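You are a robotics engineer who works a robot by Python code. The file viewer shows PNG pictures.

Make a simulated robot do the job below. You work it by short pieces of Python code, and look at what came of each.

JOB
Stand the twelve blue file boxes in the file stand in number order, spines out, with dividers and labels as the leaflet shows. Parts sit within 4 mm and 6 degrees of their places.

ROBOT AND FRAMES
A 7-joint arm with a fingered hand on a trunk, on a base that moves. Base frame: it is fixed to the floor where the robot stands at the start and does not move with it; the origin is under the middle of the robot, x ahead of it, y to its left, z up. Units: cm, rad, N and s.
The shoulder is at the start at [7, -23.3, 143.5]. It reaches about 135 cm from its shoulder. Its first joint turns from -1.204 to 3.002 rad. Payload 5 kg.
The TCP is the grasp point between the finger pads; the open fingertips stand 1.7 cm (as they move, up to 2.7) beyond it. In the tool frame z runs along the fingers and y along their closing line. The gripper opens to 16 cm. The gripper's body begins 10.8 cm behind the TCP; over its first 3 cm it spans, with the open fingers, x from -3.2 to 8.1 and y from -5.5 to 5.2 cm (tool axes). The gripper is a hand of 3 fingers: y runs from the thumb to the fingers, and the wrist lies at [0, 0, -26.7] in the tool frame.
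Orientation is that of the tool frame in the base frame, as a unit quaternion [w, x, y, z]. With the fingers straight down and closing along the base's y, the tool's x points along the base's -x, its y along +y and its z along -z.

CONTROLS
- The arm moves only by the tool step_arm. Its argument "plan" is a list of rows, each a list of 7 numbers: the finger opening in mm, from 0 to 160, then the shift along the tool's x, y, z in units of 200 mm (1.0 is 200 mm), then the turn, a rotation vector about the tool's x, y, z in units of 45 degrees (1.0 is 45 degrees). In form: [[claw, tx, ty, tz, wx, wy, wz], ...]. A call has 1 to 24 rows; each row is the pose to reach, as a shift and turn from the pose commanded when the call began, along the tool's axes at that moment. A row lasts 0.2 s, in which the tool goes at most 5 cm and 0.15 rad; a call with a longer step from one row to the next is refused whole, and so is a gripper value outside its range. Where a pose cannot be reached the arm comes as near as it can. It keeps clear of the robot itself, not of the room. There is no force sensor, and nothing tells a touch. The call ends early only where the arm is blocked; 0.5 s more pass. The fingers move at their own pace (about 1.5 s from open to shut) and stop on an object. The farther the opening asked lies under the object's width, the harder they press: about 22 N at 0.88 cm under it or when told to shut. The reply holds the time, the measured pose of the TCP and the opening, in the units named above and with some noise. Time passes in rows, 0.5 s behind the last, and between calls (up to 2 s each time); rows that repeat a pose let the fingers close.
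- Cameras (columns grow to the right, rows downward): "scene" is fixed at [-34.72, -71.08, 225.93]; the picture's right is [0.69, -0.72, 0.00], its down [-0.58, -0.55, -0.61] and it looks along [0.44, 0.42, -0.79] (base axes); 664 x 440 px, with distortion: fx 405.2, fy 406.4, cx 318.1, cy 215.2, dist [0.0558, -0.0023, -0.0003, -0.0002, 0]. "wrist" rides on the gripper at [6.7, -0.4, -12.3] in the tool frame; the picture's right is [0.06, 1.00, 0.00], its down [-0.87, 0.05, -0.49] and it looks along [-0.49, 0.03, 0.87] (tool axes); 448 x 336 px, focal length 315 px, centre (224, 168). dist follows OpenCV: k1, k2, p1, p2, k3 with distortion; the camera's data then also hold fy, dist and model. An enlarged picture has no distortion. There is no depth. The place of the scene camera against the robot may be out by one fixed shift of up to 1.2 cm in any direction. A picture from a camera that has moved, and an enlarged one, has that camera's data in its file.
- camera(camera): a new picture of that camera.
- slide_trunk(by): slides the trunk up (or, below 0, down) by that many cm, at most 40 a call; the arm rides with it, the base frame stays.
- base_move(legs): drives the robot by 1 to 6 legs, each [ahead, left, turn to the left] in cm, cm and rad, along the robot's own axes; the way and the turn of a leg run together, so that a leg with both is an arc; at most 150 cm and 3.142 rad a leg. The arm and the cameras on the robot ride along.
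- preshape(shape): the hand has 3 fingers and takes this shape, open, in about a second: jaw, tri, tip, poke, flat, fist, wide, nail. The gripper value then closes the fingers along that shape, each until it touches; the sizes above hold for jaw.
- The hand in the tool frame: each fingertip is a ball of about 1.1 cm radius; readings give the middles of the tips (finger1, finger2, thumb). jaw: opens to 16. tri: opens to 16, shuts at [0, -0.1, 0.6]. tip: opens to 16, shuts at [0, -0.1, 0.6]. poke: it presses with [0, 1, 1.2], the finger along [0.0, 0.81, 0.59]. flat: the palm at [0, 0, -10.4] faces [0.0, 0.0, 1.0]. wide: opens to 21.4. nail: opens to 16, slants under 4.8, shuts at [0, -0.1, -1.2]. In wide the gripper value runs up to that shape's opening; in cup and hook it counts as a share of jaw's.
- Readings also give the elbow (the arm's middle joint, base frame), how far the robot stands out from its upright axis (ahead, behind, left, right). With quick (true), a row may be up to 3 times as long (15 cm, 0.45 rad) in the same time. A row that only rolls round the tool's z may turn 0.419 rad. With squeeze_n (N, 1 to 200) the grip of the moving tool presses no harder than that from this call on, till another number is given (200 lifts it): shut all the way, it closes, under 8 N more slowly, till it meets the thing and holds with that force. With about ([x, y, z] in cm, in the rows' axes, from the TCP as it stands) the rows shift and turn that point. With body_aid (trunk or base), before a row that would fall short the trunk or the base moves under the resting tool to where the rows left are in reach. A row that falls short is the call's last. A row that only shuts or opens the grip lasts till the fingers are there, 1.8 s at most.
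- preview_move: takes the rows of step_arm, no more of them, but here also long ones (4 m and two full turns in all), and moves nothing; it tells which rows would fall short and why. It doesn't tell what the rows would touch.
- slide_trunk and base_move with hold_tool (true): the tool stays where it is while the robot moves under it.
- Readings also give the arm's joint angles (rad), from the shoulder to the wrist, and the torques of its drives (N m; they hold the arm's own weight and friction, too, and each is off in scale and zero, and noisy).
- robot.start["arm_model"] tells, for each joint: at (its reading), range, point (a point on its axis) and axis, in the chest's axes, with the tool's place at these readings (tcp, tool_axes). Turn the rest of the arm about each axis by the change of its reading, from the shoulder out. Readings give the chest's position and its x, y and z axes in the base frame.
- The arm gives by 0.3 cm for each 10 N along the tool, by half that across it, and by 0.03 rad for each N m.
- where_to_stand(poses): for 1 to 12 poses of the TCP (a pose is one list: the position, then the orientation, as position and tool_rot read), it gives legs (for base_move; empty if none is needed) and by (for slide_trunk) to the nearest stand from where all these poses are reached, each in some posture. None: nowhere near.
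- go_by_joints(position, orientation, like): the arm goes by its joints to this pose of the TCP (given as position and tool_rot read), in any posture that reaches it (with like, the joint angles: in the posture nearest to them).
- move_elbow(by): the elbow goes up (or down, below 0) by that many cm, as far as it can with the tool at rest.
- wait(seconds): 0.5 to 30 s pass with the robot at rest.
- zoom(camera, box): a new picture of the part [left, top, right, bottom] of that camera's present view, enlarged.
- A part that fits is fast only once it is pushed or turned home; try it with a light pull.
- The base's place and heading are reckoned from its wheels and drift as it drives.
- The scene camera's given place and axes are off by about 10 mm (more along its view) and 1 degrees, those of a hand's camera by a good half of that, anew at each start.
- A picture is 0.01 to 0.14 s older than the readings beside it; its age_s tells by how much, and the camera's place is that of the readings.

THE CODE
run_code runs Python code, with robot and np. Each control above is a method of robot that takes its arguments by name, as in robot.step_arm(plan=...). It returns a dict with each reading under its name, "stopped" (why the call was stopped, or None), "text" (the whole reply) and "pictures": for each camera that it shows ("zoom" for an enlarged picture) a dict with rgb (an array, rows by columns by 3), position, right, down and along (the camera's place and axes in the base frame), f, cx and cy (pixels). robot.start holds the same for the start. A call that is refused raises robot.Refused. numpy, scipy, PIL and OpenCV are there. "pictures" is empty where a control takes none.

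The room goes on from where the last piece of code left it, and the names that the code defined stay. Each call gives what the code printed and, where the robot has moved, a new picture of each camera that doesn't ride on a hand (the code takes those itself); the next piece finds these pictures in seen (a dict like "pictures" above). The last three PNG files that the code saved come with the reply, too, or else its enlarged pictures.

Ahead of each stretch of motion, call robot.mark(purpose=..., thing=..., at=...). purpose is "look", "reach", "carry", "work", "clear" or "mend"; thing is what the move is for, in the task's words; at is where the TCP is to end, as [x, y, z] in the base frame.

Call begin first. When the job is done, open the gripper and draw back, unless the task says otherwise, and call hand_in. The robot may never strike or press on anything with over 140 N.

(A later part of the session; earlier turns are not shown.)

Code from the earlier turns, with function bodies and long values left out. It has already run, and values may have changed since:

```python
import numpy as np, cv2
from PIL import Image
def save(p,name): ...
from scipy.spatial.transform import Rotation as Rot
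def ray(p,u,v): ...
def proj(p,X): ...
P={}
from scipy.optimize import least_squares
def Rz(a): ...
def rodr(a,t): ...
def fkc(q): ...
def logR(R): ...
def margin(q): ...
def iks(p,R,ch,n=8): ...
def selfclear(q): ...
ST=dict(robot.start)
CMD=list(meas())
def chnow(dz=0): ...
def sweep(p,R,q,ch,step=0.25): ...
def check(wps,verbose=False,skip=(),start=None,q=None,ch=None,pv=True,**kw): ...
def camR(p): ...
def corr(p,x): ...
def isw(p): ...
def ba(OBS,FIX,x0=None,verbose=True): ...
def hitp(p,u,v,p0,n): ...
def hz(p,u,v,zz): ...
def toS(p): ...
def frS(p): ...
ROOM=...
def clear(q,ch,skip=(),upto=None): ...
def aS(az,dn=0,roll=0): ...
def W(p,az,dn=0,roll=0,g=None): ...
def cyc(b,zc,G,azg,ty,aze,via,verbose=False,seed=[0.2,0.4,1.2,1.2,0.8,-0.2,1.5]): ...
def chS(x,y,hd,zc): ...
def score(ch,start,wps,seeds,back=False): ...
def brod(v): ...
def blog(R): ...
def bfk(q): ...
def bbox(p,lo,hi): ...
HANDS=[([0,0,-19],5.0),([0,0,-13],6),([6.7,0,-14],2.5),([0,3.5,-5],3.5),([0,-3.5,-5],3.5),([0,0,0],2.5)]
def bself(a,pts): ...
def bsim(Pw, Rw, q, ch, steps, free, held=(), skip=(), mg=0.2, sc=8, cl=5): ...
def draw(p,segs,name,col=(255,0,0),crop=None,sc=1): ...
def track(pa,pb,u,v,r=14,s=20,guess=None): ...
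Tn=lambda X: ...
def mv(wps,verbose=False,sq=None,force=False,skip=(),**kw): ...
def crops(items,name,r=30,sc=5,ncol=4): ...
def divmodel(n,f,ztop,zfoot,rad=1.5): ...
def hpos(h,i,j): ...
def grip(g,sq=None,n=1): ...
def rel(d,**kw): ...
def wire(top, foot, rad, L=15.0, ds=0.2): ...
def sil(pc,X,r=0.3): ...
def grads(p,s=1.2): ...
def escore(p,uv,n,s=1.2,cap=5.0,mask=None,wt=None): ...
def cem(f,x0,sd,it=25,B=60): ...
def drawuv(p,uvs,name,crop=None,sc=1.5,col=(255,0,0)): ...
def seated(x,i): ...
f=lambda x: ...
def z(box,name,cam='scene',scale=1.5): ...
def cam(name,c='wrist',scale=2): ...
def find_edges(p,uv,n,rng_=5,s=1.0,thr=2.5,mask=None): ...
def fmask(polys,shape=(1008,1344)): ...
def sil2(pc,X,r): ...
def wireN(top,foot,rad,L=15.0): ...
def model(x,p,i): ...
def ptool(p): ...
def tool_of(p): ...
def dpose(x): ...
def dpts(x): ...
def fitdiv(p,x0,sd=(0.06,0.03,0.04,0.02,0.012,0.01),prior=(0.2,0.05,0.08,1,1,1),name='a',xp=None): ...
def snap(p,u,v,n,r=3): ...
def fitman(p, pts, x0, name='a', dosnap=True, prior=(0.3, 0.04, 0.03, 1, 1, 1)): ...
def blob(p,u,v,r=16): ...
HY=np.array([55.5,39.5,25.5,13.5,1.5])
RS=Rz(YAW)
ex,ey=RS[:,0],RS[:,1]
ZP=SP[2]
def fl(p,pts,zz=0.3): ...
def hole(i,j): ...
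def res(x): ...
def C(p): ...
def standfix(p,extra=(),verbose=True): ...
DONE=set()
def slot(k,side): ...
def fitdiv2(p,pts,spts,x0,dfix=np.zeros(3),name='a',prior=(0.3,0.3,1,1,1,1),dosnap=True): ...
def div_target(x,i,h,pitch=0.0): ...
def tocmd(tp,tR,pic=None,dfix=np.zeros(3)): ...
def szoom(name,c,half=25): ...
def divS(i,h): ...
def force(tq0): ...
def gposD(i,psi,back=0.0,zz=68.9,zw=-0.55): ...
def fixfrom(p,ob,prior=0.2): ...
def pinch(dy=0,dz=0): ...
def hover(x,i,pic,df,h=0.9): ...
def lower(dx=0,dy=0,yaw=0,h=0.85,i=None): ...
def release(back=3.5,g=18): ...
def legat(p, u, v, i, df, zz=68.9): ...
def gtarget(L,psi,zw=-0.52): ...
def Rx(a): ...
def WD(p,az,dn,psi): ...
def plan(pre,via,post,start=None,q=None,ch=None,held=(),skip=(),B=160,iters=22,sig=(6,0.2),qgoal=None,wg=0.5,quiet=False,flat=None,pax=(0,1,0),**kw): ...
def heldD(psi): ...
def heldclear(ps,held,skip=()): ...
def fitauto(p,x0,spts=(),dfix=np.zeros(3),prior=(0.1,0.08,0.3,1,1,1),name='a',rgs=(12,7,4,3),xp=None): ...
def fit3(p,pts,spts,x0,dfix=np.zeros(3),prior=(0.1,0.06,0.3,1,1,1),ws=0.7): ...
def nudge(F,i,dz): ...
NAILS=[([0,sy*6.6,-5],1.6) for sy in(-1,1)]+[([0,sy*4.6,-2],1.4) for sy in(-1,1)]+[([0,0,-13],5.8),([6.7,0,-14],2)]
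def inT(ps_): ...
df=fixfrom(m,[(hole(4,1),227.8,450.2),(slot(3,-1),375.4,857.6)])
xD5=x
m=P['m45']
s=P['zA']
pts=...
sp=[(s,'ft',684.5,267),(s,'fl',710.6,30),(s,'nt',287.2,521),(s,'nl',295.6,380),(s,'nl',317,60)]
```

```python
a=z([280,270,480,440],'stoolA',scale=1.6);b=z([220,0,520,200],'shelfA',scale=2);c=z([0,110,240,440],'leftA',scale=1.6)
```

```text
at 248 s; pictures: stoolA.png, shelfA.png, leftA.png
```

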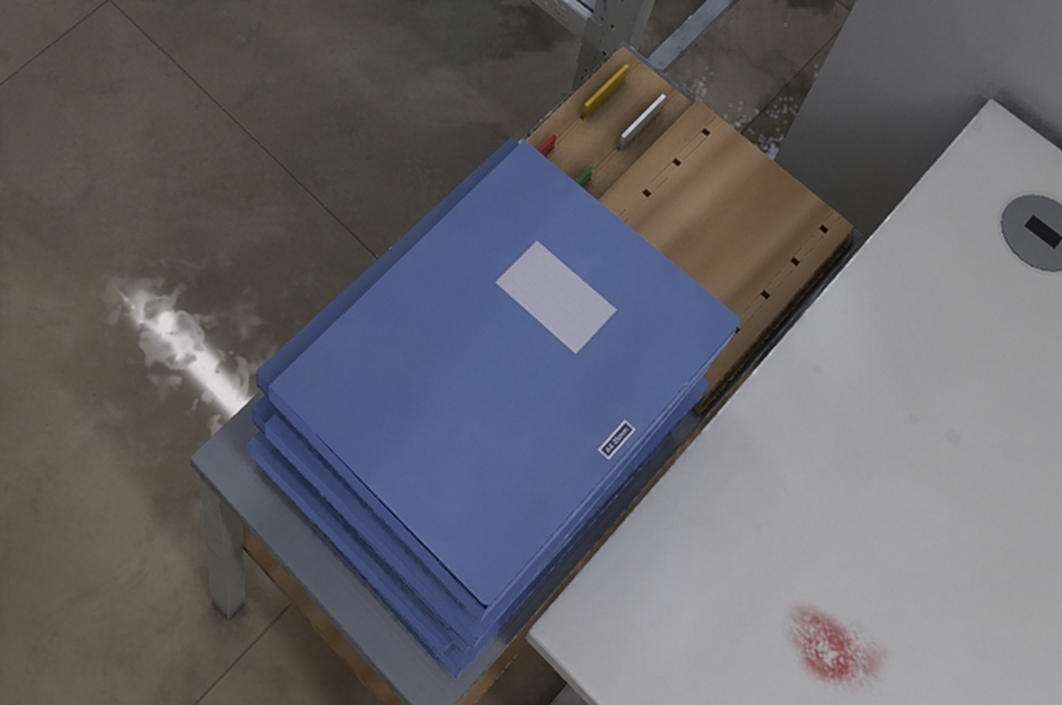

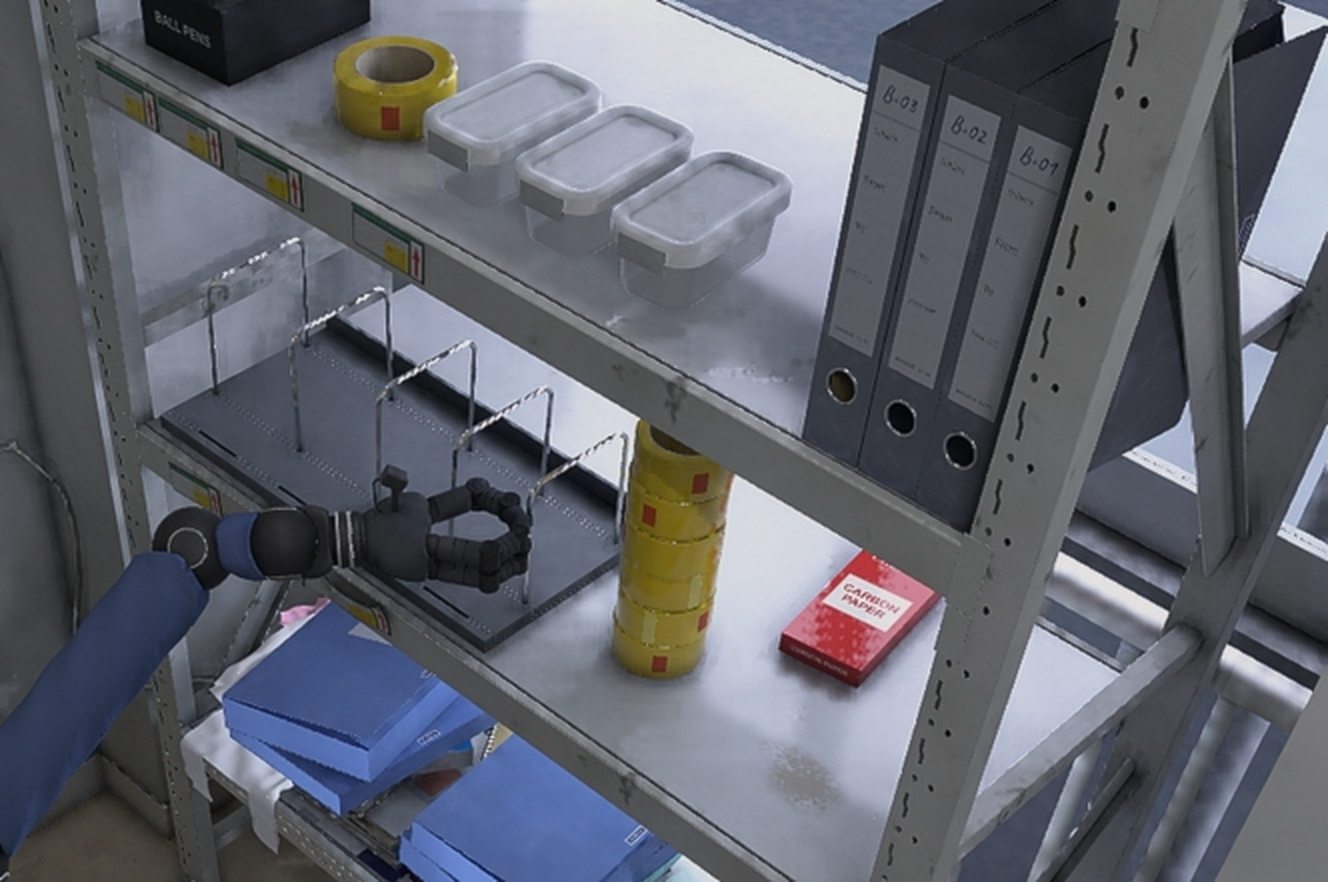

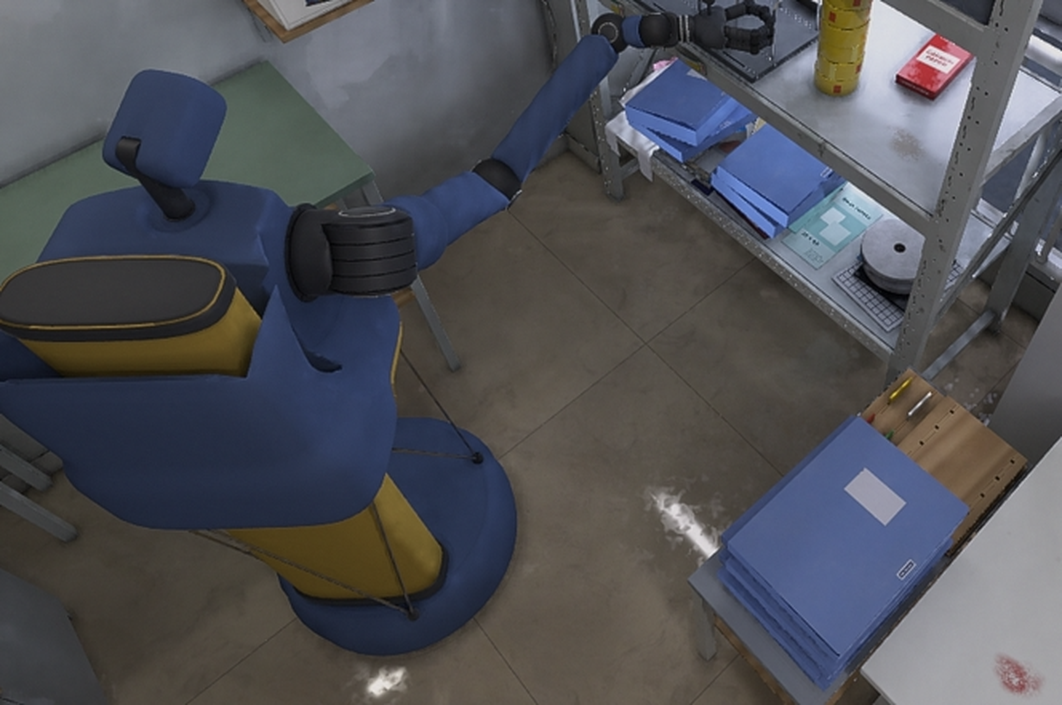

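```python
for k,v in robot.start['pictures'].items():
    Image.fromarray(cv2.resize(np.asarray(v['rgb']).astype(np.uint8),None,fx=2,fy=2,interpolation=cv2.INTER_CUBIC)).save('st_%s.png'%k)
print(sorted(P.keys()))
```

```text
['S0', 'S1', 'a', 'b', 'c', 'f1', 'ftip', 'leaf', 'leftA', 'lowA', 'lowB', 'm10', 'm11', 'm12', 'm13', 'm14', 'm15', 'm16', 'm17', 'm18', 'm19', 'm20', 'm21', 'm22', 'm23', 'm24', 'm25', 'm26', 'm27', 'm28', 'm29', 'm30', 'm31', 'm32', 'm33', 'm34', 'm35', 'm36', 'm37', 'm38', 'm39', 'm4', 'm40', 'm41', 'm42', 'm43', 'm44', 'm45', 'm5', 'm6', 'm7', 'm8', 'm9', 'n1', 'n2', 'n3', 'n4', 's10', 's18', 's_hand2', 's_hand4', 's_left', 's_low', 's_parts', 's_plate', 's_stack', 's_stack2', 'shelfA', 'stoolA', 't0', 't1', 't2', 'w0', 'w1', 'w1_low', 'w1_plate', 'w2', 'w3', 'w4', 'wb', 'zA', 'zB', 'zC', 'zD', 'zD0', 'zE', 'zF', 'zG', 'zH', 'zH0', 'zI', 'zJ', 'zK', 'zf']
at 248 s; pictures: st_scene.png, st_wrist.png
```

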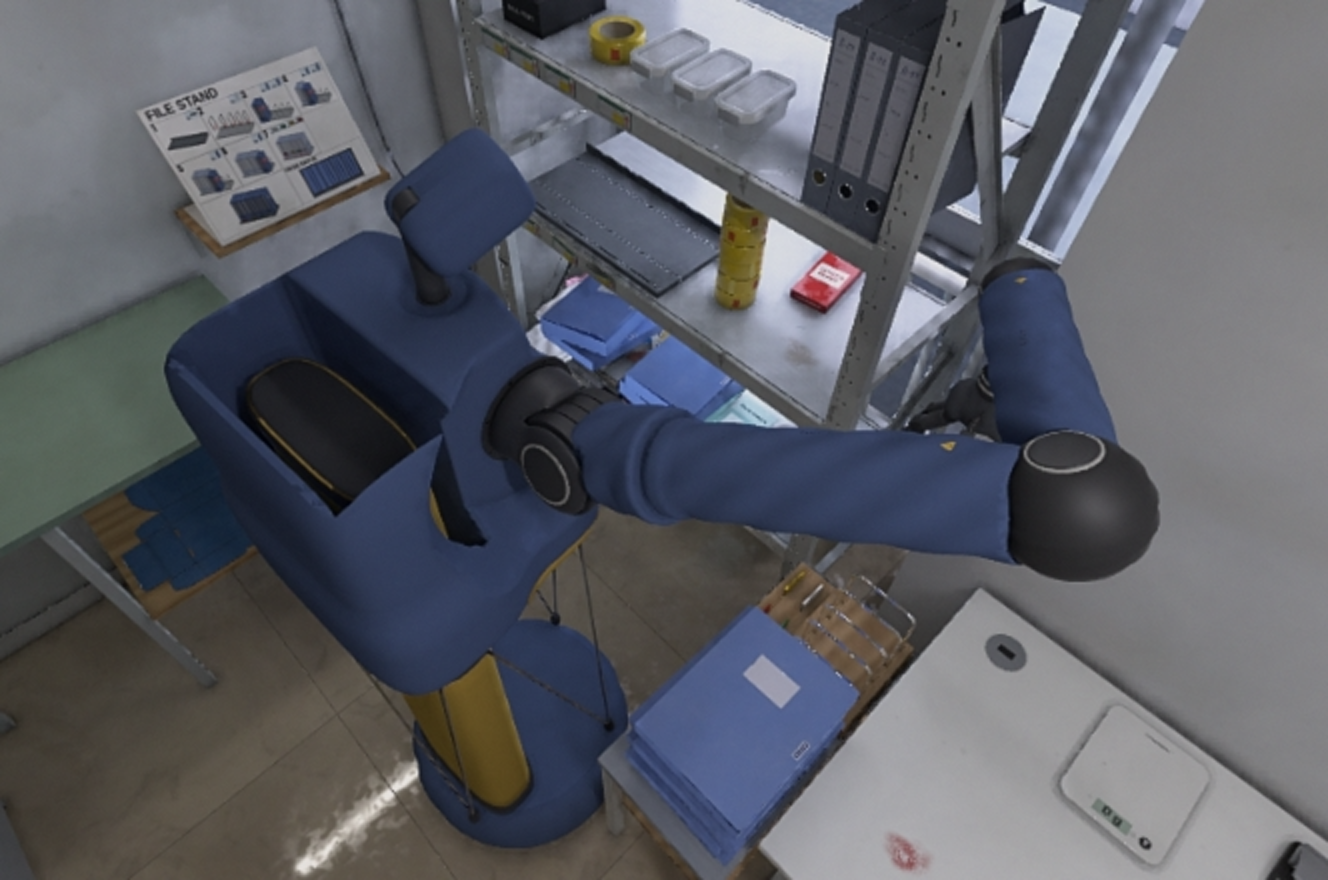

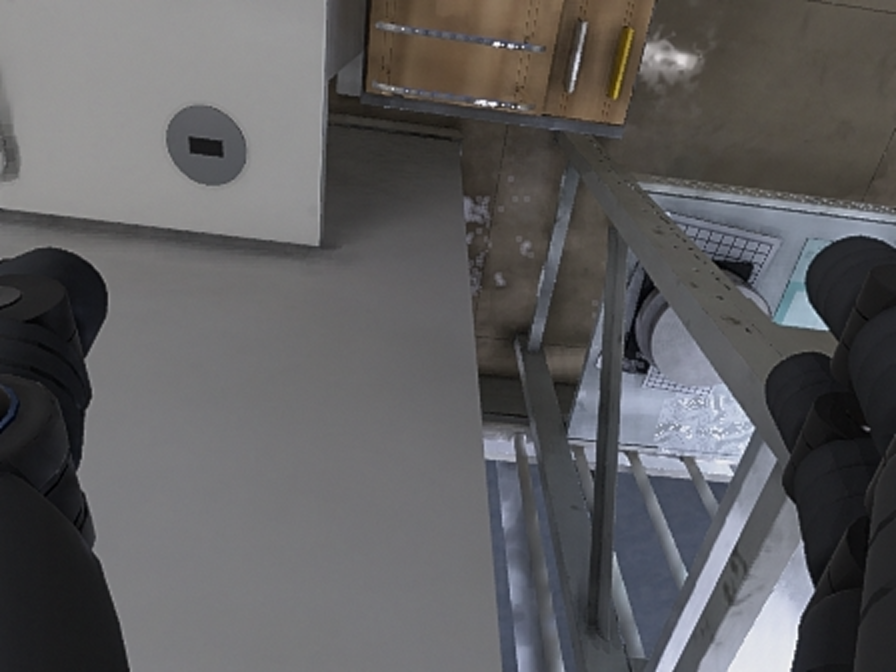

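```python
a=P['lowA'];b=P['lowB']
crops([(a,149,339),(a,157,409),(a,476,458),(a,479,530),(a,411,561),(a,414,605),(a,167,433),(a,488,435),(b,161,243),(b,157,293),(b,458,455),(b,447,508),(b,139,272),(b,133,322),(b,401,502),(b,391,549)],'a',r=25,sc=5)
```

```text
at 248 s; pictures: a.png
```

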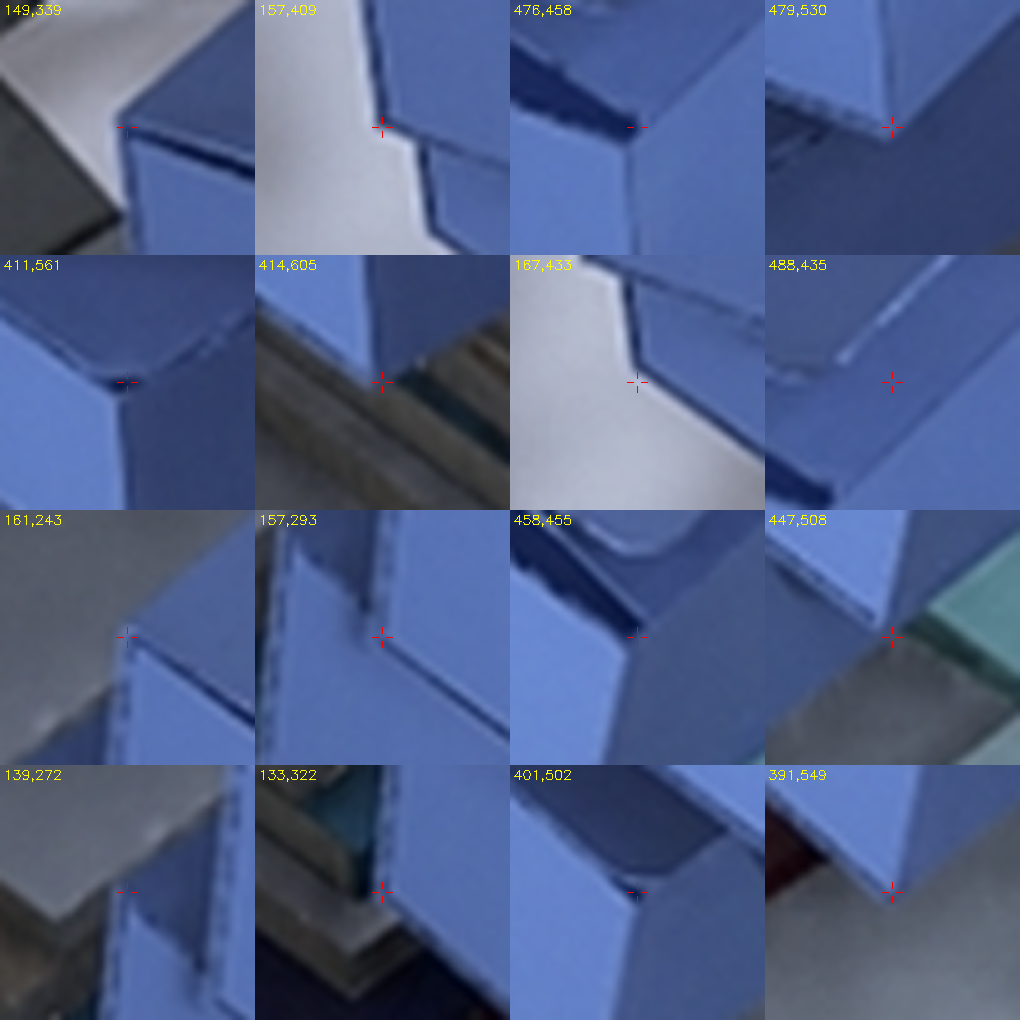

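```python
BW,BH=23.4,32.2
def bflat(yaw):  # box axes (depth, left, up when standing) for a box lying cover-up; yaw of its long axis in S
    return RS@Rz(np.radians(yaw))@np.array([[0,0,1],[-1,0,0],[0,-1,0.]])
def bpt(B,d,s,h): return B[0]+B[1]@np.array([d,s*B[2]/2,h])   # s=-1 cover, +1 back
def bedges(B):
    c=lambda d,s,h:bpt(B,d,s,h)
    return [[c(0,s,0),c(BW,s,0),c(BW,s,BH),c(0,s,BH),c(0,s,0)] for s in(-1,1)]+[[c(d,-1,h),c(d,1,h)] for d in(0,BW) for h in(0,BH)]
def fitbox(B0,obs,lines=(),pp=3.,pr=(3,3,3),verbose=True,extra=None):
    """obs: (picture, (d,s,h), u,v[,w]); lines: (picture,(d,s,h),(d,s,h),u,v[,w]); pr: prior in degrees about the S axes"""
    def mk(x): return (B0[0]+RS@x[:3],Rot.from_rotvec(RS@x[3:]).as_matrix()@B0[1],B0[2])
    cs={id(o[0]):(o[0] if o[0].get('ready') else C(o[0])) for o in list(obs)+list(lines)}
    def res(x):
        B=mk(x);r=[]
        for o in obs:r+=list((proj(cs[id(o[0])],bpt(B,*o[1]))[0]-o[2:4])*(o[4] if len(o)>4 else 1))
        for o in lines:
            c=cs[id(o[0])];oo,d=ray(c,o[3],o[4]);a,b=bpt(B,*o[1]),bpt(B,*o[2]);n=np.cross(a-oo,b-oo);n/=np.linalg.norm(n);r.append(n@d*c['f']*(o[5] if len(o)>5 else 1))
        return np.r_[r,extra(B) if extra else [],x[:3]/pp,np.degrees(x[3:])/pr]
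    o=least_squares(res,np.zeros(6));B=mk(o.x)
    if verbose:
        sd=np.sqrt(np.diag(np.linalg.inv(o.jac.T@o.jac)));print('res',o.fun[:-6].round(1),'sd',sd[:3].round(2),np.degrees(sd[3:]).round(2));bshow(B)
    return B
def bshow(B):
    R=RS.T@B[1]
    if abs(R[2,1])>0.7:print('  flat: spine corner (cover)',toS(bpt(B,0,-1,0)),'open corner',toS(bpt(B,BW,-1,0)),'centre',toS(bpt(B,BW/2,0,BH/2)),'yaw %.1f'%np.degrees(np.arctan2(R[1,2],R[0,2])),'rise d/h %.1f %.1f'%(np.degrees(R[2,0]),np.degrees(R[2,2])))
    else:print('  upright: spine foot',toS(B[0]),'back foot',toS(bpt(B,BW,0,0)),'yaw %.2f nose-down %.2f lean-left %.2f'%(np.degrees(np.arctan2(R[1,0],R[0,0])),-np.degrees(np.arcsin(R[2,0])),-np.degrees(np.arcsin(R[2,1]))))
a=P['lowA'];b=P['lowB']
LT=fitbox((frS([-3.8,45.3,52]),bflat(14),5.5),[(a,(0,-1,0),147.5,338),(a,(0,1,0),156,409.5),(a,(BW,-1,0),476,459),(a,(BW,1,0),479,532)],[(a,(0,-1,0),(0,-1,BH),392,128)],pp=10,pr=(3,3,20))
LB=fitbox((frS([-3,45,48]),bflat(-8),3.5),[(a,(0,1,0),166.5,431),(a,(BW,-1,0),409,561),(a,(BW,1,0),413,607)],[(a,(0,-1,0),(0,1,0),164,412),(a,(BW,-1,0),(BW,-1,BH),728,375)],pp=10,pr=(3,3,20))
RT=fitbox((frS([-0.7,11,52]),bflat(5),5.5),[(b,(0,-1,0),160.5,241.5),(b,(0,1,0),154.5,293),(b,(BW,-1,0),457,456),(b,(BW,1,0),444.5,508)],[(b,(0,-1,0),(0,-1,BH),360,68)],pp=10,pr=(3,3,20))
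RB=fitbox((frS([-2,11,47]),bflat(-3),5.5),[(b,(0,-1,0),136.5,270.5),(b,(0,1,0),131,323),(b,(BW,-1,0),401.5,503),(b,(BW,1,0),391,552)],pp=10,pr=(3,3,20))
draw(a,bedges(LT)+bedges(LB),'a');draw(b,bedges(RT)+bedges(RB),'b')
save(P['w1_low'],'c.png')
```

```text
res [ 0.8 -1.   0.1  1.2 -0.2 -0.7 -0.4  0.9  0.6] sd [0.59 0.84 0.99] [0.33 0.55 0.42]
  flat: spine corner (cover) [-4.4  44.49 56.33] open corner [ 1.83 22.01 58.07] centre [13.91 37.11 52.62] yaw 15.0 rise d/h 4.2 -6.6
res [ 0.  -0.1  0.4  0.1 -0.4  0.2  0.1  0.1] sd [1.39 1.99 2.41] [0.77 0.5  0.52]
  flat: spine corner (cover) [-3.66 44.88 51.53] open corner [-3.93 21.6  53.94] centre [12.13 32.76 49.83] yaw -1.1 rise d/h 5.9 -4.2
res [ 0.3 -1.2  0.3  1.4 -0.3  0.3 -0.  -0.2  0.4] sd [0.42 0.43 0.69] [0.47 0.56 0.35]
  flat: spine corner (cover) [-2.64  8.88 58.54] open corner [ -0.24 -14.25  55.97] centre [14.56 -0.73 54.62] yaw 5.9 rise d/h -6.3 0.3
res [-0.2  0.1  0.3 -0.  -0.  -0.4 -0.   0.3] sd [0.48 0.52 0.81] [0.58 0.71 0.37]
  flat: spine corner (cover) [-2.5  11.36 53.67] open corner [ -2.26 -11.91  51.16] centre [13.71  0.19 49.67] yaw 0.6 rise d/h -6.2 -0.0
at 248 s; pictures: a.png, b.png, c.png
```

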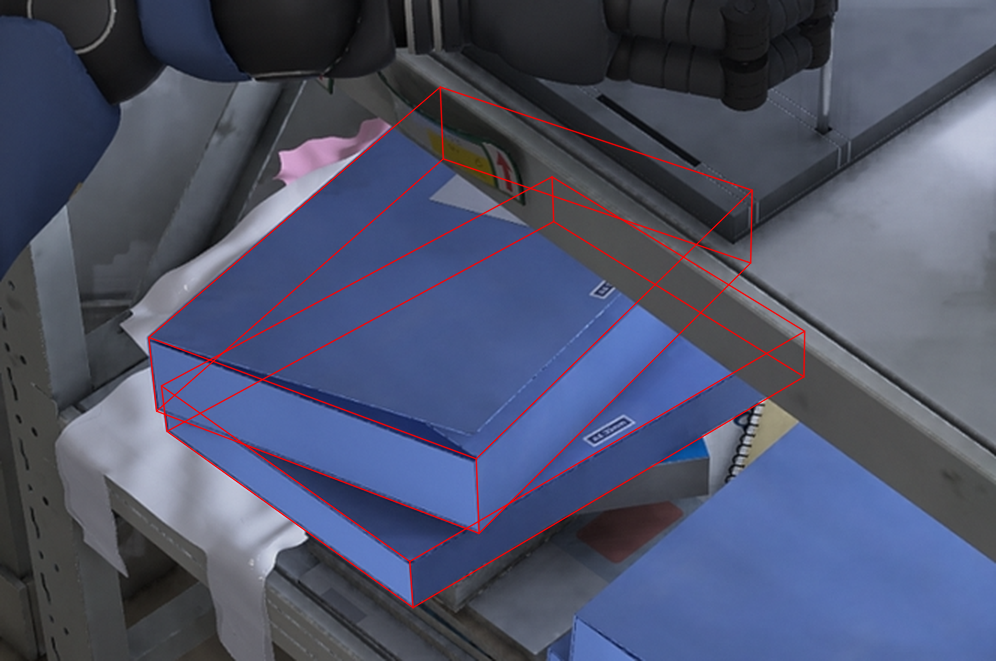

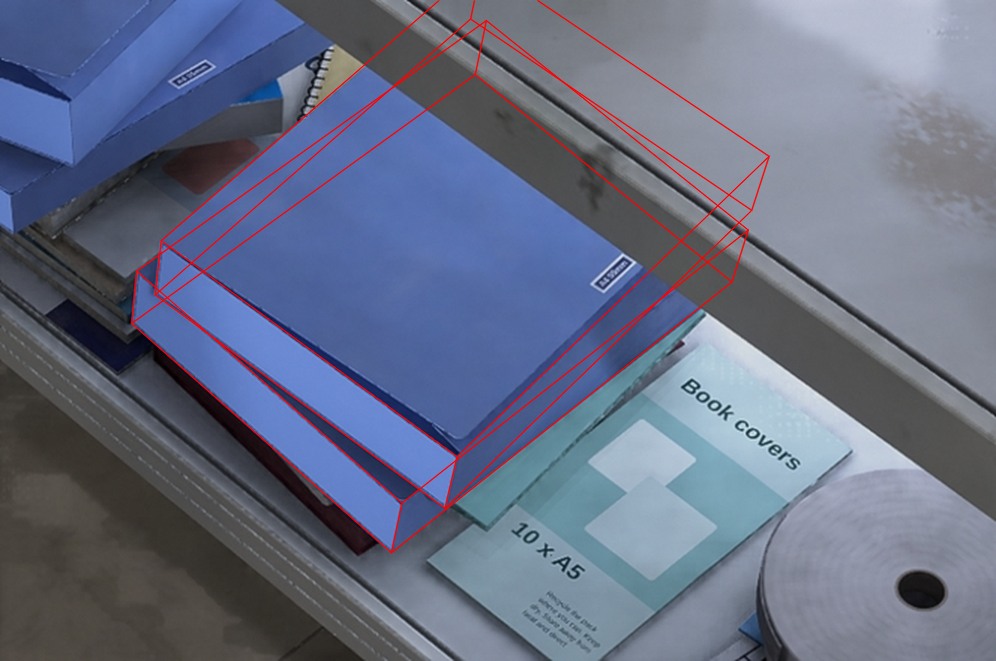

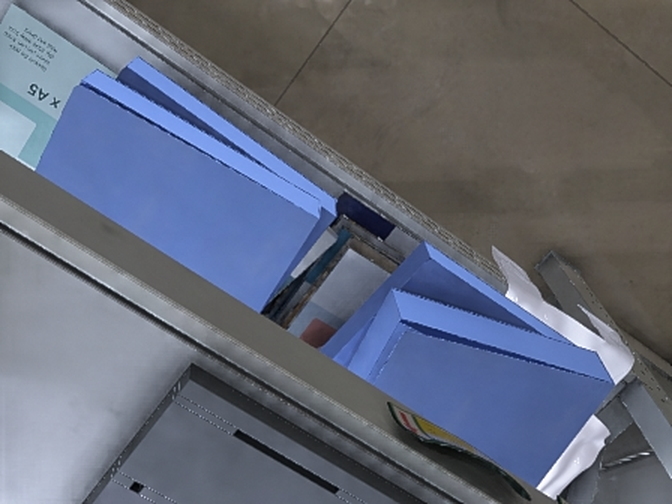

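```python
def gtool(B,d,h,beta,al=0.,L=None):
    """tool pose gripping box B at (d,h); beta: fingers tilted toward the box's top; al: pitched toward the back cover with the finger tips staying put"""
    b=np.radians(beta);R=B[1]@np.array([[-np.sin(b),0,np.cos(b)],[0,-1,0],[np.cos(b),0,np.sin(b)]])
    if L is None:return bpt(B,d,0,h)-0.55*R[:,2],R
    R=R@Rx(al);tip=bpt(B,d,-1,h)-1.1*B[1][:,1];return tip-R@np.array([0,L/2,0.6]),R
def stand_box(y,xs,t,dz=0): return (frS([xs,y,ZP+dz]),RS.copy(),t)
BT=[5.5,3.5,5.5,5.5,3.5,3.5]+[3.5]*6
BY=[]
for g in range(4):
    y=HY[g]-0.3;gap=(HY[g]-HY[g+1]-0.6-sum(BT[3*g:3*g+3]))/4
    for t in BT[3*g:3*g+3]:y-=gap+t/2;BY.append(y);y-=t/2
print(np.round(BY,2))
LT2=(bpt(LT,5,0,10)-ex*13-Rz(np.radians(15))@LT[1]@[5,0,10],Rz(np.radians(15))@LT[1],5.5)
RT2=(bpt(RT,5,0,10)-ex*13-Rz(np.radians(15))@RT[1]@[5,0,10],Rz(np.radians(15))@RT[1],5.5)
ST8=(frS([-73.3,-62,82]),bflat(0),3.5);ST1=(frS([-73.3,-58,57.8]),bflat(0),3.5)
tests={'LTdrag':gtool(LT,5,10,50,55,18.3),'LTgrip':gtool(LT2,5,10,30),'RTdrag':gtool(RT,5,10,55,55,18.3),'RTgrip':gtool(RT2,5,10,35),
'ins1':gtool(stand_box(BY[0],-4,5.5),5,10,30),'hov1':gtool(stand_box(BY[0],-24,5.5),5,10,30),'ins4':gtool(stand_box(BY[3],-4,5.5),5,10,30),'hov4':gtool(stand_box(BY[3],-24,5.5),5,10,30),
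'hov12':gtool(stand_box(BY[11],-24,3.5),6,16,0),'hov5':gtool(stand_box(BY[4],-24,3.5),6,16,0),'st8':gtool(ST8,6,16,0),'st1':gtool(ST1,6,16,0)}
print(gtool(LT,5,10,50,55,18.3)[1].T@[0,0,1])
qn=np.array(ST['joint angles'])
def bestq(p,R,ch,seed=None):
    out=[]
    for m_,q,e in iks(p,R,ch,8):
        for x in sweep(p,R,q,ch)[::2]:
            el=ch[0]+ch[1]@fkc(x)[2][3]
            out.append((min(margin(x)/0.3,selfclear(x)/8,clear(x,ch,(),13)[0]/6,1.5)-(0 if seed is None else 0.15*np.linalg.norm(x-seed)),x,el))
    return max(out,key=lambda t:t[0]) if out else None
import time;t0=time.time()
for dz in (0,-15):
    ch=chnow(dz);print('chest',ch[0][2])
    for k,(p,R) in tests.items():
        b=bestq(p,R,ch,qn)
        print('  ',k,'none' if b is None else (b[1].round(2),'m %.2f self %.0f clr %.0f'%(margin(b[1]),selfclear(b[1]),clear(b[1],ch,(),13)[0]),toS(b[2]).round(0)))
print(time.time()-t0)
```

```text
[52.22 47.5  42.78 36.22 31.5  27.78 23.22 19.5  15.77 11.22  7.5   3.78]
[-0.13  0.53 -0.83]
chest 112.73
   LTdrag (array([ 0.87,  0.29, -0.41,  0.68,  0.58, -1.42,  0.73]), 'm 0.59 self 12 clr 15', array([-50.,  20.,  80.]))
   LTgrip (array([ 0.93,  0.32, -1.81,  0.55,  0.92, -1.67,  1.26]), 'm 0.33 self 12 clr 25', array([-51.,  20.,  80.]))
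   RTdrag (array([ 0.35,  0.44,  0.26,  1.36,  0.68, -1.41,  0.33]), 'm 0.59 self 13 clr 15', array([-58.,  -4.,  67.]))
   RTgrip (array([ 0.23,  0.2 ,  0.19,  1.3 ,  1.18, -0.22,  0.12]), 'm 0.28 self 8 clr 32', array([-71.,   2.,  60.]))
   ins1 (array([ 0.76,  0.33, -0.41,  1.19,  1.03, -0.05,  1.62]), 'm 0.44 self 12 clr 17', array([-52.,  16.,  76.]))
   hov1 (array([ 0.54,  0.19, -0.4 ,  1.64,  1.12, -0.02,  1.26]), 'm 0.35 self 8 clr 11', array([-63.,  15.,  67.]))
   ins4 (array([ 0.51,  0.39, -0.11,  1.52,  0.83, -0.07,  1.53]), 'm 0.64 self 12 clr 22', array([-56.,   5.,  69.]))
   hov4 (array([ 0.32,  0.34, -0.26,  1.93,  1.06, -0.12,  1.26]), 'm 0.41 self 10 clr 18', array([-63.,   1.,  64.]))
   hov12 (array([ 0.4 ,  0.12,  0.62,  2.41,  0.55, -1.14,  0.92]), 'm 0.11 self 7 clr 31', array([-68.,  10.,  63.]))
   hov5 (array([ 0.58, -0.04,  0.09,  2.16,  1.12, -0.68,  0.54]), 'm 0.34 self 4 clr 15', array([-69.,  24.,  68.]))
   st8 (array([ 0.63,  0.24,  2.02,  2.12,  0.22, -0.27, -0.74]), 'm 0.40 self 10 clr 29', array([-58.,   9.,  68.]))
   st1 (array([ 0.62,  0.11,  2.26,  1.8 ,  0.02,  0.13, -0.53]), 'm 0.31 self 8 clr 28', array([-63.,  14.,  66.]))
chest 97.73
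   LTdrag (array([ 0.99,  0.34, -0.58,  0.76,  1.13, -1.66,  0.2 ]), 'm 0.34 self 13 clr 13', array([-47.,  21.,  71.]))
   LTgrip (array([ 0.69, -0.1 ,  0.16,  0.92,  1.29,  0.17, -0.21]), 'm 0.18 self 5 clr 8', array([-68.,  30.,  57.]))
   RTdrag (array([ 0.37,  0.58,  0.27,  1.55,  0.19, -1.69,  0.78]), 'm 0.32 self 16 clr 15', array([-54.,  -8.,  56.]))
   RTgrip (array([ 0.28,  0.15,  0.3 ,  1.59,  1.16, -0.28, -0.22]), 'm 0.31 self 7 clr 30', array([-71.,   6.,  46.]))
   ins1 (array([ 0.89,  0.39, -0.46,  1.3 ,  1.01, -0.24,  1.51]), 'm 0.45 self 14 clr 17', array([-47.,  16.,  67.]))
   hov1 (array([ 0.68,  0.17, -0.35,  1.74,  1.06, -0.17,  1.07]), 'm 0.40 self 8 clr 12', array([-59.,  20.,  57.]))
   ins4 (array([ 0.64,  0.36, -0.02,  1.63,  0.71, -0.22,  1.35]), 'm 0.75 self 12 clr 22', array([-53.,  10.,  58.]))
   hov4 (array([ 0.51,  0.37, -0.26,  2.03,  1.06, -0.33,  1.08]), 'm 0.40 self 11 clr 18', array([-57.,   7.,  54.]))
   hov12 (array([ 1.39, -0.2 ,  0.91,  2.38,  1.21, -1.09, -0.69]), 'm 0.13 self 9 clr 11', array([-60.,  44.,  90.]))
   hov5 (array([ 0.89, -0.04,  0.08,  2.12,  1.37, -0.73,  0.17]), 'm 0.10 self 8 clr 10', array([-61.,  33.,  65.]))
   st8 (array([-0.02,  0.32,  1.52,  2.23,  1.17, -0.57, -0.84]), 'm 0.28 self 12 clr 27', array([-75., -17.,  46.]))
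   st1 (array([ 0.75,  0.19,  2.19,  2.05,  0.01, -0.1 , -0.69]), 'm 0.38 self 10 clr 28', array([-57.,  15.,  56.]))
12.50916314125061
at 248 s; pictures: none, as the robot has not moved
```

```python
ROOM['pileL']=([-4.5,21,0],[29,53,58.5]);ROOM['pileR']=([-3,-15,0],[32,13,59])
pd,Rd=gtool(LT,5.2,9.8,60,54,18.3);print(toS(pd),RS.T@Rd[:,2])
pre=[(CMD[0]+[0,0,0.15]-CMD[1][:,2]*1.8,CMD[1],14),(CMD[0]+[0,0,0.3]-CMD[1][:,2]*1.8-ex*9+ey*2,CMD[1],14)]
via=[W([-14,14,96],-25,10,-25,14),W([-20,32,74],-20,30,-65,14)]
post=[(pd-ex*11+ey*2+[0,0,7],Rd,14)]
wp,qe,c=plan(pre,via,post,held=NAILS,cl=6,sig=(4,0.12))
ps,qe,ok=check(wp,True)
print(heldclear(ps[2:],NAILS+HANDS))
ps2,qe2,ok=check([(pd+[0,0,2],Rd),(pd,Rd),gtool(LT2,5,10,45,25,14),gtool(LT2,5,10,35)],True,start=post[0][:2],q=qe)
```

```text
[-1.44 43.63 52.32] [ 0.49 -0.23 -0.84]
cost 5.2 margin 0.07 self 4.8 clr 3.8 err 0.0 qend [ 0.88 -0.23  0.59  1.11  1.39 -0.53 -0.84]
  via [-15.  -8. 108.] az -43 dn 17 y_z 0.32
  via [-6. 10. 70.] az 7 dn 49 y_z 0.32
0 [ 87.  23. 102.] [ 0.86  0.08  0.7   1.54  0.83 -0.09  0.75] e 0.00 self 9.6 elb [26. 53. 78.] clr 5 mid 14
3 [ 77.  25. 103.] [ 0.8  -0.02  0.66  1.79  0.92 -0.16  0.57] e 0.00 self 7.4 elb [21. 56. 76.] clr 13 mid 14
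6 [ 68.  19. 106.] [ 0.89 -0.03  0.67  2.03  1.14 -0.32  0.04] e 0.00 self 8.1 elb [22. 59. 79.] clr 13 green 5
9 [ 65.  18. 103.] [ 0.94 -0.05  0.73  2.12  1.28 -0.45 -0.34] e 0.00 self 8.5 elb [23. 61. 82.] clr 13 green 5
12 [68. 23. 93.] [ 0.89 -0.08  0.82  2.08  1.29 -0.68 -0.46] e 0.00 self 7.4 elb [21. 61. 79.] clr 11 green 5
15 [71. 28. 82.] [ 0.85 -0.09  0.91  1.97  1.3  -0.89 -0.59] e 0.00 self 6.9 elb [19. 60. 77.] clr 11 green 5
18 [73. 33. 72.] [ 0.83 -0.07  0.97  1.8   1.31 -1.04 -0.72] e 0.00 self 7.0 elb [20. 58. 76.] clr 12 mid 14
21 [73. 43. 67.] [ 0.81 -0.13  0.87  1.67  1.33 -0.94 -0.81] e 0.00 self 5.9 elb [17. 60. 76.] clr 10 green 5
24 [72. 54. 64.] [ 0.81 -0.19  0.73  1.5   1.36 -0.75 -0.85] e 0.00 self 4.9 elb [14. 63. 76.] clr 6 green 5
27 [71. 66. 60.] [ 0.85 -0.23  0.62  1.23  1.38 -0.58 -0.86] e 0.00 self 4.9 elb [14. 66. 79.] clr 4 green 5
29 [71. 69. 59.] [ 0.88 -0.23  0.59  1.11  1.39 -0.53 -0.84] e 0.00 self 5.2 elb [14. 67. 80.] clr 4 green 5
rows 30 min self 4.8 margin 0.07 err 0.000 clr 4 green 5 qend [ 0.88 -0.23  0.59  1.11  1.39 -0.53 -0.84]
every row is in reach
[(3.5, 'd5', 0), (4.4, 'd4', 0), (4.4, 'mid', 13), (4.6, 'pileL', 23)]
0 [72. 69. 59.] [ 0.89 -0.22  0.6   1.08  1.38 -0.53 -0.83] e 0.00 self 5.5 elb [15. 66. 80.] clr 4 green 5
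3 [79. 67. 54.] [ 0.94 -0.1   0.65  0.82  1.2  -0.5  -0.65] e 0.00 self 7.7 elb [21. 63. 82.] clr 9 pileL 14
6 [77. 66. 51.] [ 0.75 -0.18  0.56  1.    1.05 -0.34 -0.54] e 0.00 self 4.4 elb [13. 62. 74.] clr 7 green 6
9 [74. 66. 51.] [ 0.6  -0.21  0.44  1.04  0.97 -0.01 -0.36] e 0.00 self 1.8 elb [ 7. 59. 69.] clr 6 green 7
12 [75. 65. 53.] [ 0.69 -0.15  0.45  0.69  1.05  0.44 -0.11] e 0.00 self 4.0 elb [12. 59. 72.] clr 7 green 7
13 [76. 65. 53.] [ 0.71 -0.14  0.47  0.64  1.06  0.49 -0.08] e 0.00 self 4.4 elb [13. 60. 73.] clr 8 green 7
rows 14 min self 1.8 margin 0.09 err 0.000 clr 4 green 5 qend [ 0.71 -0.14  0.47  0.64  1.06  0.49 -0.08]
at 248 s; pictures: scene
```

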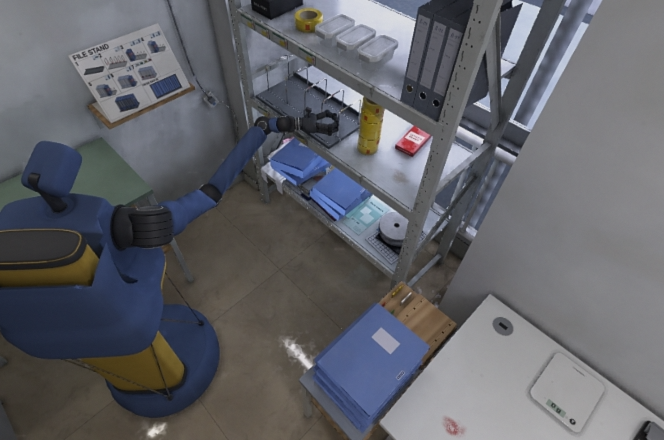

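```python
def family(p,R,ch,step=2):
    out=[]
    for m_,q,e in iks(p,R,ch,10):
        if any(np.abs(q-x).max()<0.35 for x in out):continue
        out+=list(sweep(p,R,q,ch))
    return np.array(out[::step])
def stepsof(ws): return [int(np.clip(np.ceil(max(np.linalg.norm(ws[i+1][0]-ws[i][0])/6,np.linalg.norm(logR(ws[i+1][1]@ws[i][1].T))/0.18)),1,14)) for i in range(len(ws)-1)]
def bestswivel(ws,ch=None,n=6,skip=(),qn=None,**kw):
    ch=ch or chnow();Q=family(ws[0][0],ws[0][1],ch);B=len(Q)
    c,info,qe=bsim(np.tile(np.array([w[0] for w in ws]),(B,1,1)),np.tile(np.array([w[1] for w in ws]),(B,1,1,1)),Q,ch,stepsof(ws),[False]*len(ws),(),skip,**kw)
    if qn is not None:c=c+0.3*np.linalg.norm(Q-qn,axis=1)
    o=np.argsort(c)[:n]
    for i in o:print('cost %.1f'%c[i],Q[i].round(2),'m %.2f self %.1f clr %.1f err %.1f'%tuple(info[i]),'end',qe[i].round(2))
    return Q[o]
def boxat(cS,yaw=0,roll=0,pitch=0,t=5.5):
    """box with its centre at cS; roll 0 upright, 90 cover-up"""
    R=RS@Rz(np.radians(yaw))@rodr(np.array([0,1.,0]),np.radians(pitch))@rodr(np.array([1.,0,0]),np.radians(-roll))
    return (frS(cS)-R@[BW/2,0,BH/2],R,t)
G=(5,10,35)
gp=gtool(LT2,*G)
seq=[post[0][:2],(pd,Rd),gtool(LT2,5,10,45,25,14),gp,(gp[0]+[0,0,2],gp[1]),(gp[0]-ex*22+[0,0,4]-ey*6,gp[1]),gtool(boxat([-21,36,82],-35,45),*G),gtool(boxat([-18,48,108],-8,5),*G),gtool(stand_box(BY[0],-24,5.5,1),*G),gtool(stand_box(BY[0],-4,5.5),*G)]
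bshow(boxat([-21,36,82],-60,90));bshow(LT2)
Qs=bestswivel(seq,qn=qn)
Qs2=bestswivel(seq,chnow(-10),qn=qn)
```

```text
flat: spine corner (cover) [-40.79  38.08  84.75] open corner [-29.09  17.82  84.75] centre [-21.  36.  82.] yaw 30.0 rise d/h 0.0 0.0
  flat: spine corner (cover) [-17.69  41.64  56.33] open corner [-5.84 21.54 58.07] centre [ 1.91 39.25 52.62] yaw 30.0 rise d/h 4.2 -6.6
cost 67.7 [ 0.86 -0.2   0.53  1.1   1.42 -0.58 -0.82] m 0.10 self -5.2 clr 0.6 err 0.1 end [ 0.71 -0.01  0.23  1.23  0.46  0.39  1.2 ]
cost 143.5 [ 0.97 -0.32  0.87  1.15  1.27 -0.32 -0.95] m -0.12 self -7.7 clr 0.2 err 0.1 end [ 0.77 -0.17  0.55  1.26  0.1   0.44  0.92]
cost 161.7 [ 0.77  0.44 -0.74  1.17  1.2  -1.78  0.23] m -0.57 self 7.6 clr 2.2 err 0.1 end [ 1.    0.54 -1.14  1.02  1.39 -0.43  1.97]
cost 246.8 [ 0.63  0.44 -0.41  1.32  0.07 -1.73  1.13] m -0.52 self 13.0 clr 9.6 err 0.1 end [ 1.79  0.44 -2.85  1.2   0.7  -1.77  3.44]
cost 260.7 [ 0.63  0.41 -0.31  1.31 -0.32 -1.73  1.43] m -0.84 self 13.1 clr 9.6 err 0.1 end [ 1.81  0.48 -2.72  1.25  0.19 -1.76  3.84]
cost 345.5 [ 0.65  0.38 -0.22  1.27 -0.7  -1.75  1.73] m -1.18 self 13.2 clr 9.3 err 0.1 end [ 1.8   0.51 -2.59  1.25 -0.25 -1.76  4.18]
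cost 228.4 [ 0.7   0.46 -0.4   1.42  0.12 -1.87  1.03] m -0.72 self 13.7 clr 9.6 err 0.1 end [ 1.96  0.51 -2.73  1.33  0.25 -1.72  3.72]
cost 243.7 [ 0.74  0.51 -0.56  1.39  0.5  -1.89  0.76] m -0.45 self 12.2 clr 9.6 err 0.1 end [ 1.93  0.47 -2.85  1.27  0.8  -1.73  3.28]
cost 311.1 [ 0.68  0.4  -0.25  1.41 -0.27 -1.88  1.3 ] m -1.14 self 13.2 clr 9.6 err 0.1 end [ 1.94  0.54 -2.59  1.33 -0.29 -1.72  4.14]
cost 383.5 [ 0.82  0.54 -0.74  1.35  0.87 -1.94  0.5 ] m -0.70 self 9.2 clr 9.6 err 0.2 end [ 1.85  0.41 -2.94  1.14  1.37 -1.78  2.81]
cost 432.2 [ 1.83  0.46 -2.45  1.28 -1.18 -0.07 -2.84] m -0.76 self 8.7 clr 2.3 err 0.0 end [ 1.84  0.08 -3.12  1.06 -1.59 -1.   -0.52]
cost 437.5 [ 0.69  0.33 -0.11  1.38 -0.66 -1.9   1.57] m -1.54 self 12.8 clr 9.6 err 0.1 end [ 1.89  0.54 -2.45  1.27 -0.79 -1.73  4.54]
at 248 s; pictures: none, as the robot has not moved
```

```python
def moved(B,d,h,toxy,rot):
    """box B after its point (d,h) is slid within its plane to S xy and turned by rot about its normal"""
    n=-B[1][:,1];c=bpt(B,d,0,h);t=frS([toxy[0],toxy[1],0]);t[2]=c[2]-(n[:2]@(t[:2]-c[:2]))/n[2]
    R=rodr(n,np.radians(rot))@B[1];return (t-R@[d,0,h],R,B[2])
LT2=moved(LT,5,10,(-6.8,37.5),25);bshow(LT2)
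for G in [(5,10,35),(4.6,9,42)]:
  for b0 in (80,100):
    print(G,b0)
    pd,Rd=gtool(LT,5,10,b0,52,18.3);gp=gtool(LT2,*G)
    seq=[(pd-ex*10+[0,0,6],Rd),(pd,Rd),gtool(LT2,5,10,b0,45,17),gp]
    Qs=bestswivel(seq,qn=qn,n=3)
    seq=[gp,(gp[0]+[0,0,2],gp[1]),(gp[0]-ex*20+[0,0,4]-ey*8,gp[1])]
    Qs=bestswivel(seq,qn=qn,n=3)
```

```text
flat: spine corner (cover) [-17.35  35.2   58.49] open corner [-2.21 17.36 58.92] centre [ 2.15 36.29 53.79] yaw 40.2 rise d/h 1.1 -7.8
(5, 10, 35) 80
cost 2.1 [ 0.46  0.41 -0.2   1.48  0.37 -1.55  0.44] m 0.13 self 6.9 clr 10.5 err 0.1 end [ 0.49  0.28 -0.56  0.98  1.34 -0.5   0.23]
cost 2.3 [ 0.56  0.48 -0.13  1.39 -1.09 -1.5   1.77] m 0.35 self 15.7 clr 8.7 err 0.1 end [ 1.04  0.59 -2.05  1.06  1.11 -1.66  1.22]
cost 2.4 [ 1.15  0.83 -1.34  1.35 -1.26 -0.81  2.67] m 0.33 self 17.7 clr 7.6 err 0.0 end [ 1.1   0.68 -1.92  1.21  0.05 -1.68  2.14]
cost 2.1 [ 0.44  0.12 -0.18  1.03  1.18 -0.19  0.06] m 0.07 self 5.2 clr 6.0 err 0.0 end [ 0.09  0.11 -0.28  1.63  1.39 -0.21 -0.22]
cost 7.7 [ 0.43 -0.03  0.14  1.09  0.99  0.04 -0.12] m 0.27 self -0.3 clr 6.0 err 0.0 end [ 0.06 -0.13  0.01  1.68  1.09 -0.02 -0.33]
cost 8.2 [ 0.48  0.26 -0.51  0.98  1.32 -0.46  0.21] m -0.20 self 9.1 clr 6.4 err 0.0 end [ 0.19  0.32 -0.59  1.59  1.67 -0.43 -0.16]
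(5, 10, 35) 100
cost 2.3 [ 0.41  0.31  0.24  1.52 -0.66 -1.44  0.76] m 0.17 self 8.4 clr 8.3 err 0.0 end [ 0.47  0.24 -0.45  0.99  1.3  -0.41  0.19]
cost 2.4 [ 0.39  0.25  0.25  1.55 -0.31 -1.46  0.41] m 0.29 self 6.2 clr 8.3 err 0.0 end [ 0.44  0.13 -0.19  1.03  1.18 -0.2   0.07]
cost 2.4 [ 1.16  1.   -1.42  1.48 -0.97 -0.61  2.24] m 0.33 self 17.3 clr 6.5 err 0.0 end [ 1.09  0.65 -2.03  1.16  0.63 -1.67  1.66]
cost 2.1 [ 0.44  0.12 -0.18  1.03  1.18 -0.19  0.06] m 0.07 self 5.2 clr 6.0 err 0.0 end [ 0.09  0.11 -0.28  1.63  1.39 -0.21 -0.22]
cost 3.9 [ 1.1   0.68 -1.89  1.21 -0.1  -1.68  2.26] m -0.08 self 18.0 clr 15.0 err 0.0 end [ 1.08  0.82 -1.94  1.75 -0.08 -2.09  2.32]
cost 4.0 [ 1.1   0.67 -1.97  1.2   0.28 -1.68  1.95] m -0.09 self 17.9 clr 15.0 err 0.0 end [ 1.24  0.75 -2.24  1.74  0.29 -2.1   2.12]
(4.6, 9, 42) 80
cost 1.9 [ 0.46  0.41 -0.2   1.48  0.37 -1.55  0.43] m 0.27 self 6.8 clr 10.5 err 0.1 end [ 0.38  0.3  -0.44  1.16  1.2  -0.43  0.19]
cost 2.1 [ 0.45  0.42 -0.15  1.49 -0.01 -1.55  0.76] m 0.11 self 9.8 clr 10.5 err 0.1 end [ 0.5   0.47 -0.88  1.11  1.36 -0.74  0.38]
cost 2.4 [ 1.15  0.83 -1.34  1.35 -1.26 -0.81  2.67] m 0.35 self 18.3 clr 7.6 err 0.0 end [ 1.17  0.71 -2.12  1.31  0.34 -1.62  1.98]
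cost 1.1 [ 0.35  0.22 -0.27  1.18  1.12 -0.3   0.1 ] m 0.10 self 7.3 clr 9.0 err 0.0 end [ 0.03  0.21 -0.36  1.73  1.36 -0.31 -0.17]
cost 2.9 [ 1.18  0.72 -2.04  1.32 -0.1  -1.62  2.35] m -0.03 self 18.7 clr 16.0 err 0.0 end [ 1.18  0.83 -2.11  1.82 -0.1  -2.03  2.4 ]
cost 3.0 [ 1.17  0.71 -2.11  1.31  0.28 -1.62  2.03] m -0.03 self 18.7 clr 16.0 err 0.0 end [ 1.32  0.74 -2.39  1.82  0.29 -2.04  2.21]
(4.6, 9, 42) 100
cost 2.2 [ 0.41  0.31  0.24  1.52 -0.66 -1.44  0.76] m 0.32 self 8.2 clr 8.3 err 0.0 end [ 0.36  0.25 -0.33  1.18  1.15 -0.35  0.13]
cost 2.2 [ 0.44  0.39  0.18  1.48 -0.97 -1.38  1.12] m 0.19 self 10.9 clr 8.3 err 0.0 end [ 0.42  0.39 -0.64  1.14  1.28 -0.57  0.28]
cost 2.4 [ 0.39  0.25  0.25  1.55 -0.31 -1.46  0.41] m 0.45 self 5.6 clr 8.3 err 0.0 end [ 0.33  0.11 -0.09  1.21  1.01 -0.17 -0.01]
cost 1.1 [ 0.35  0.22 -0.28  1.18  1.12 -0.31  0.1 ] m 0.10 self 7.4 clr 9.0 err 0.0 end [ 0.03  0.21 -0.36  1.73  1.36 -0.31 -0.17]
cost 4.2 [ 0.33  0.04  0.04  1.23  0.93 -0.09 -0.08] m 0.37 self 2.3 clr 8.8 err 0.0 end [-0.02 -0.03 -0.07  1.76  1.06 -0.13 -0.28]
cost 6.9 [ 0.42  0.38 -0.61  1.14  1.27 -0.55  0.26] m -0.18 self 11.0 clr 9.5 err 0.0 end [ 0.16  0.42 -0.68  1.68  1.65 -0.5  -0.11]
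at 248 s; pictures: none, as the robot has not moved
```

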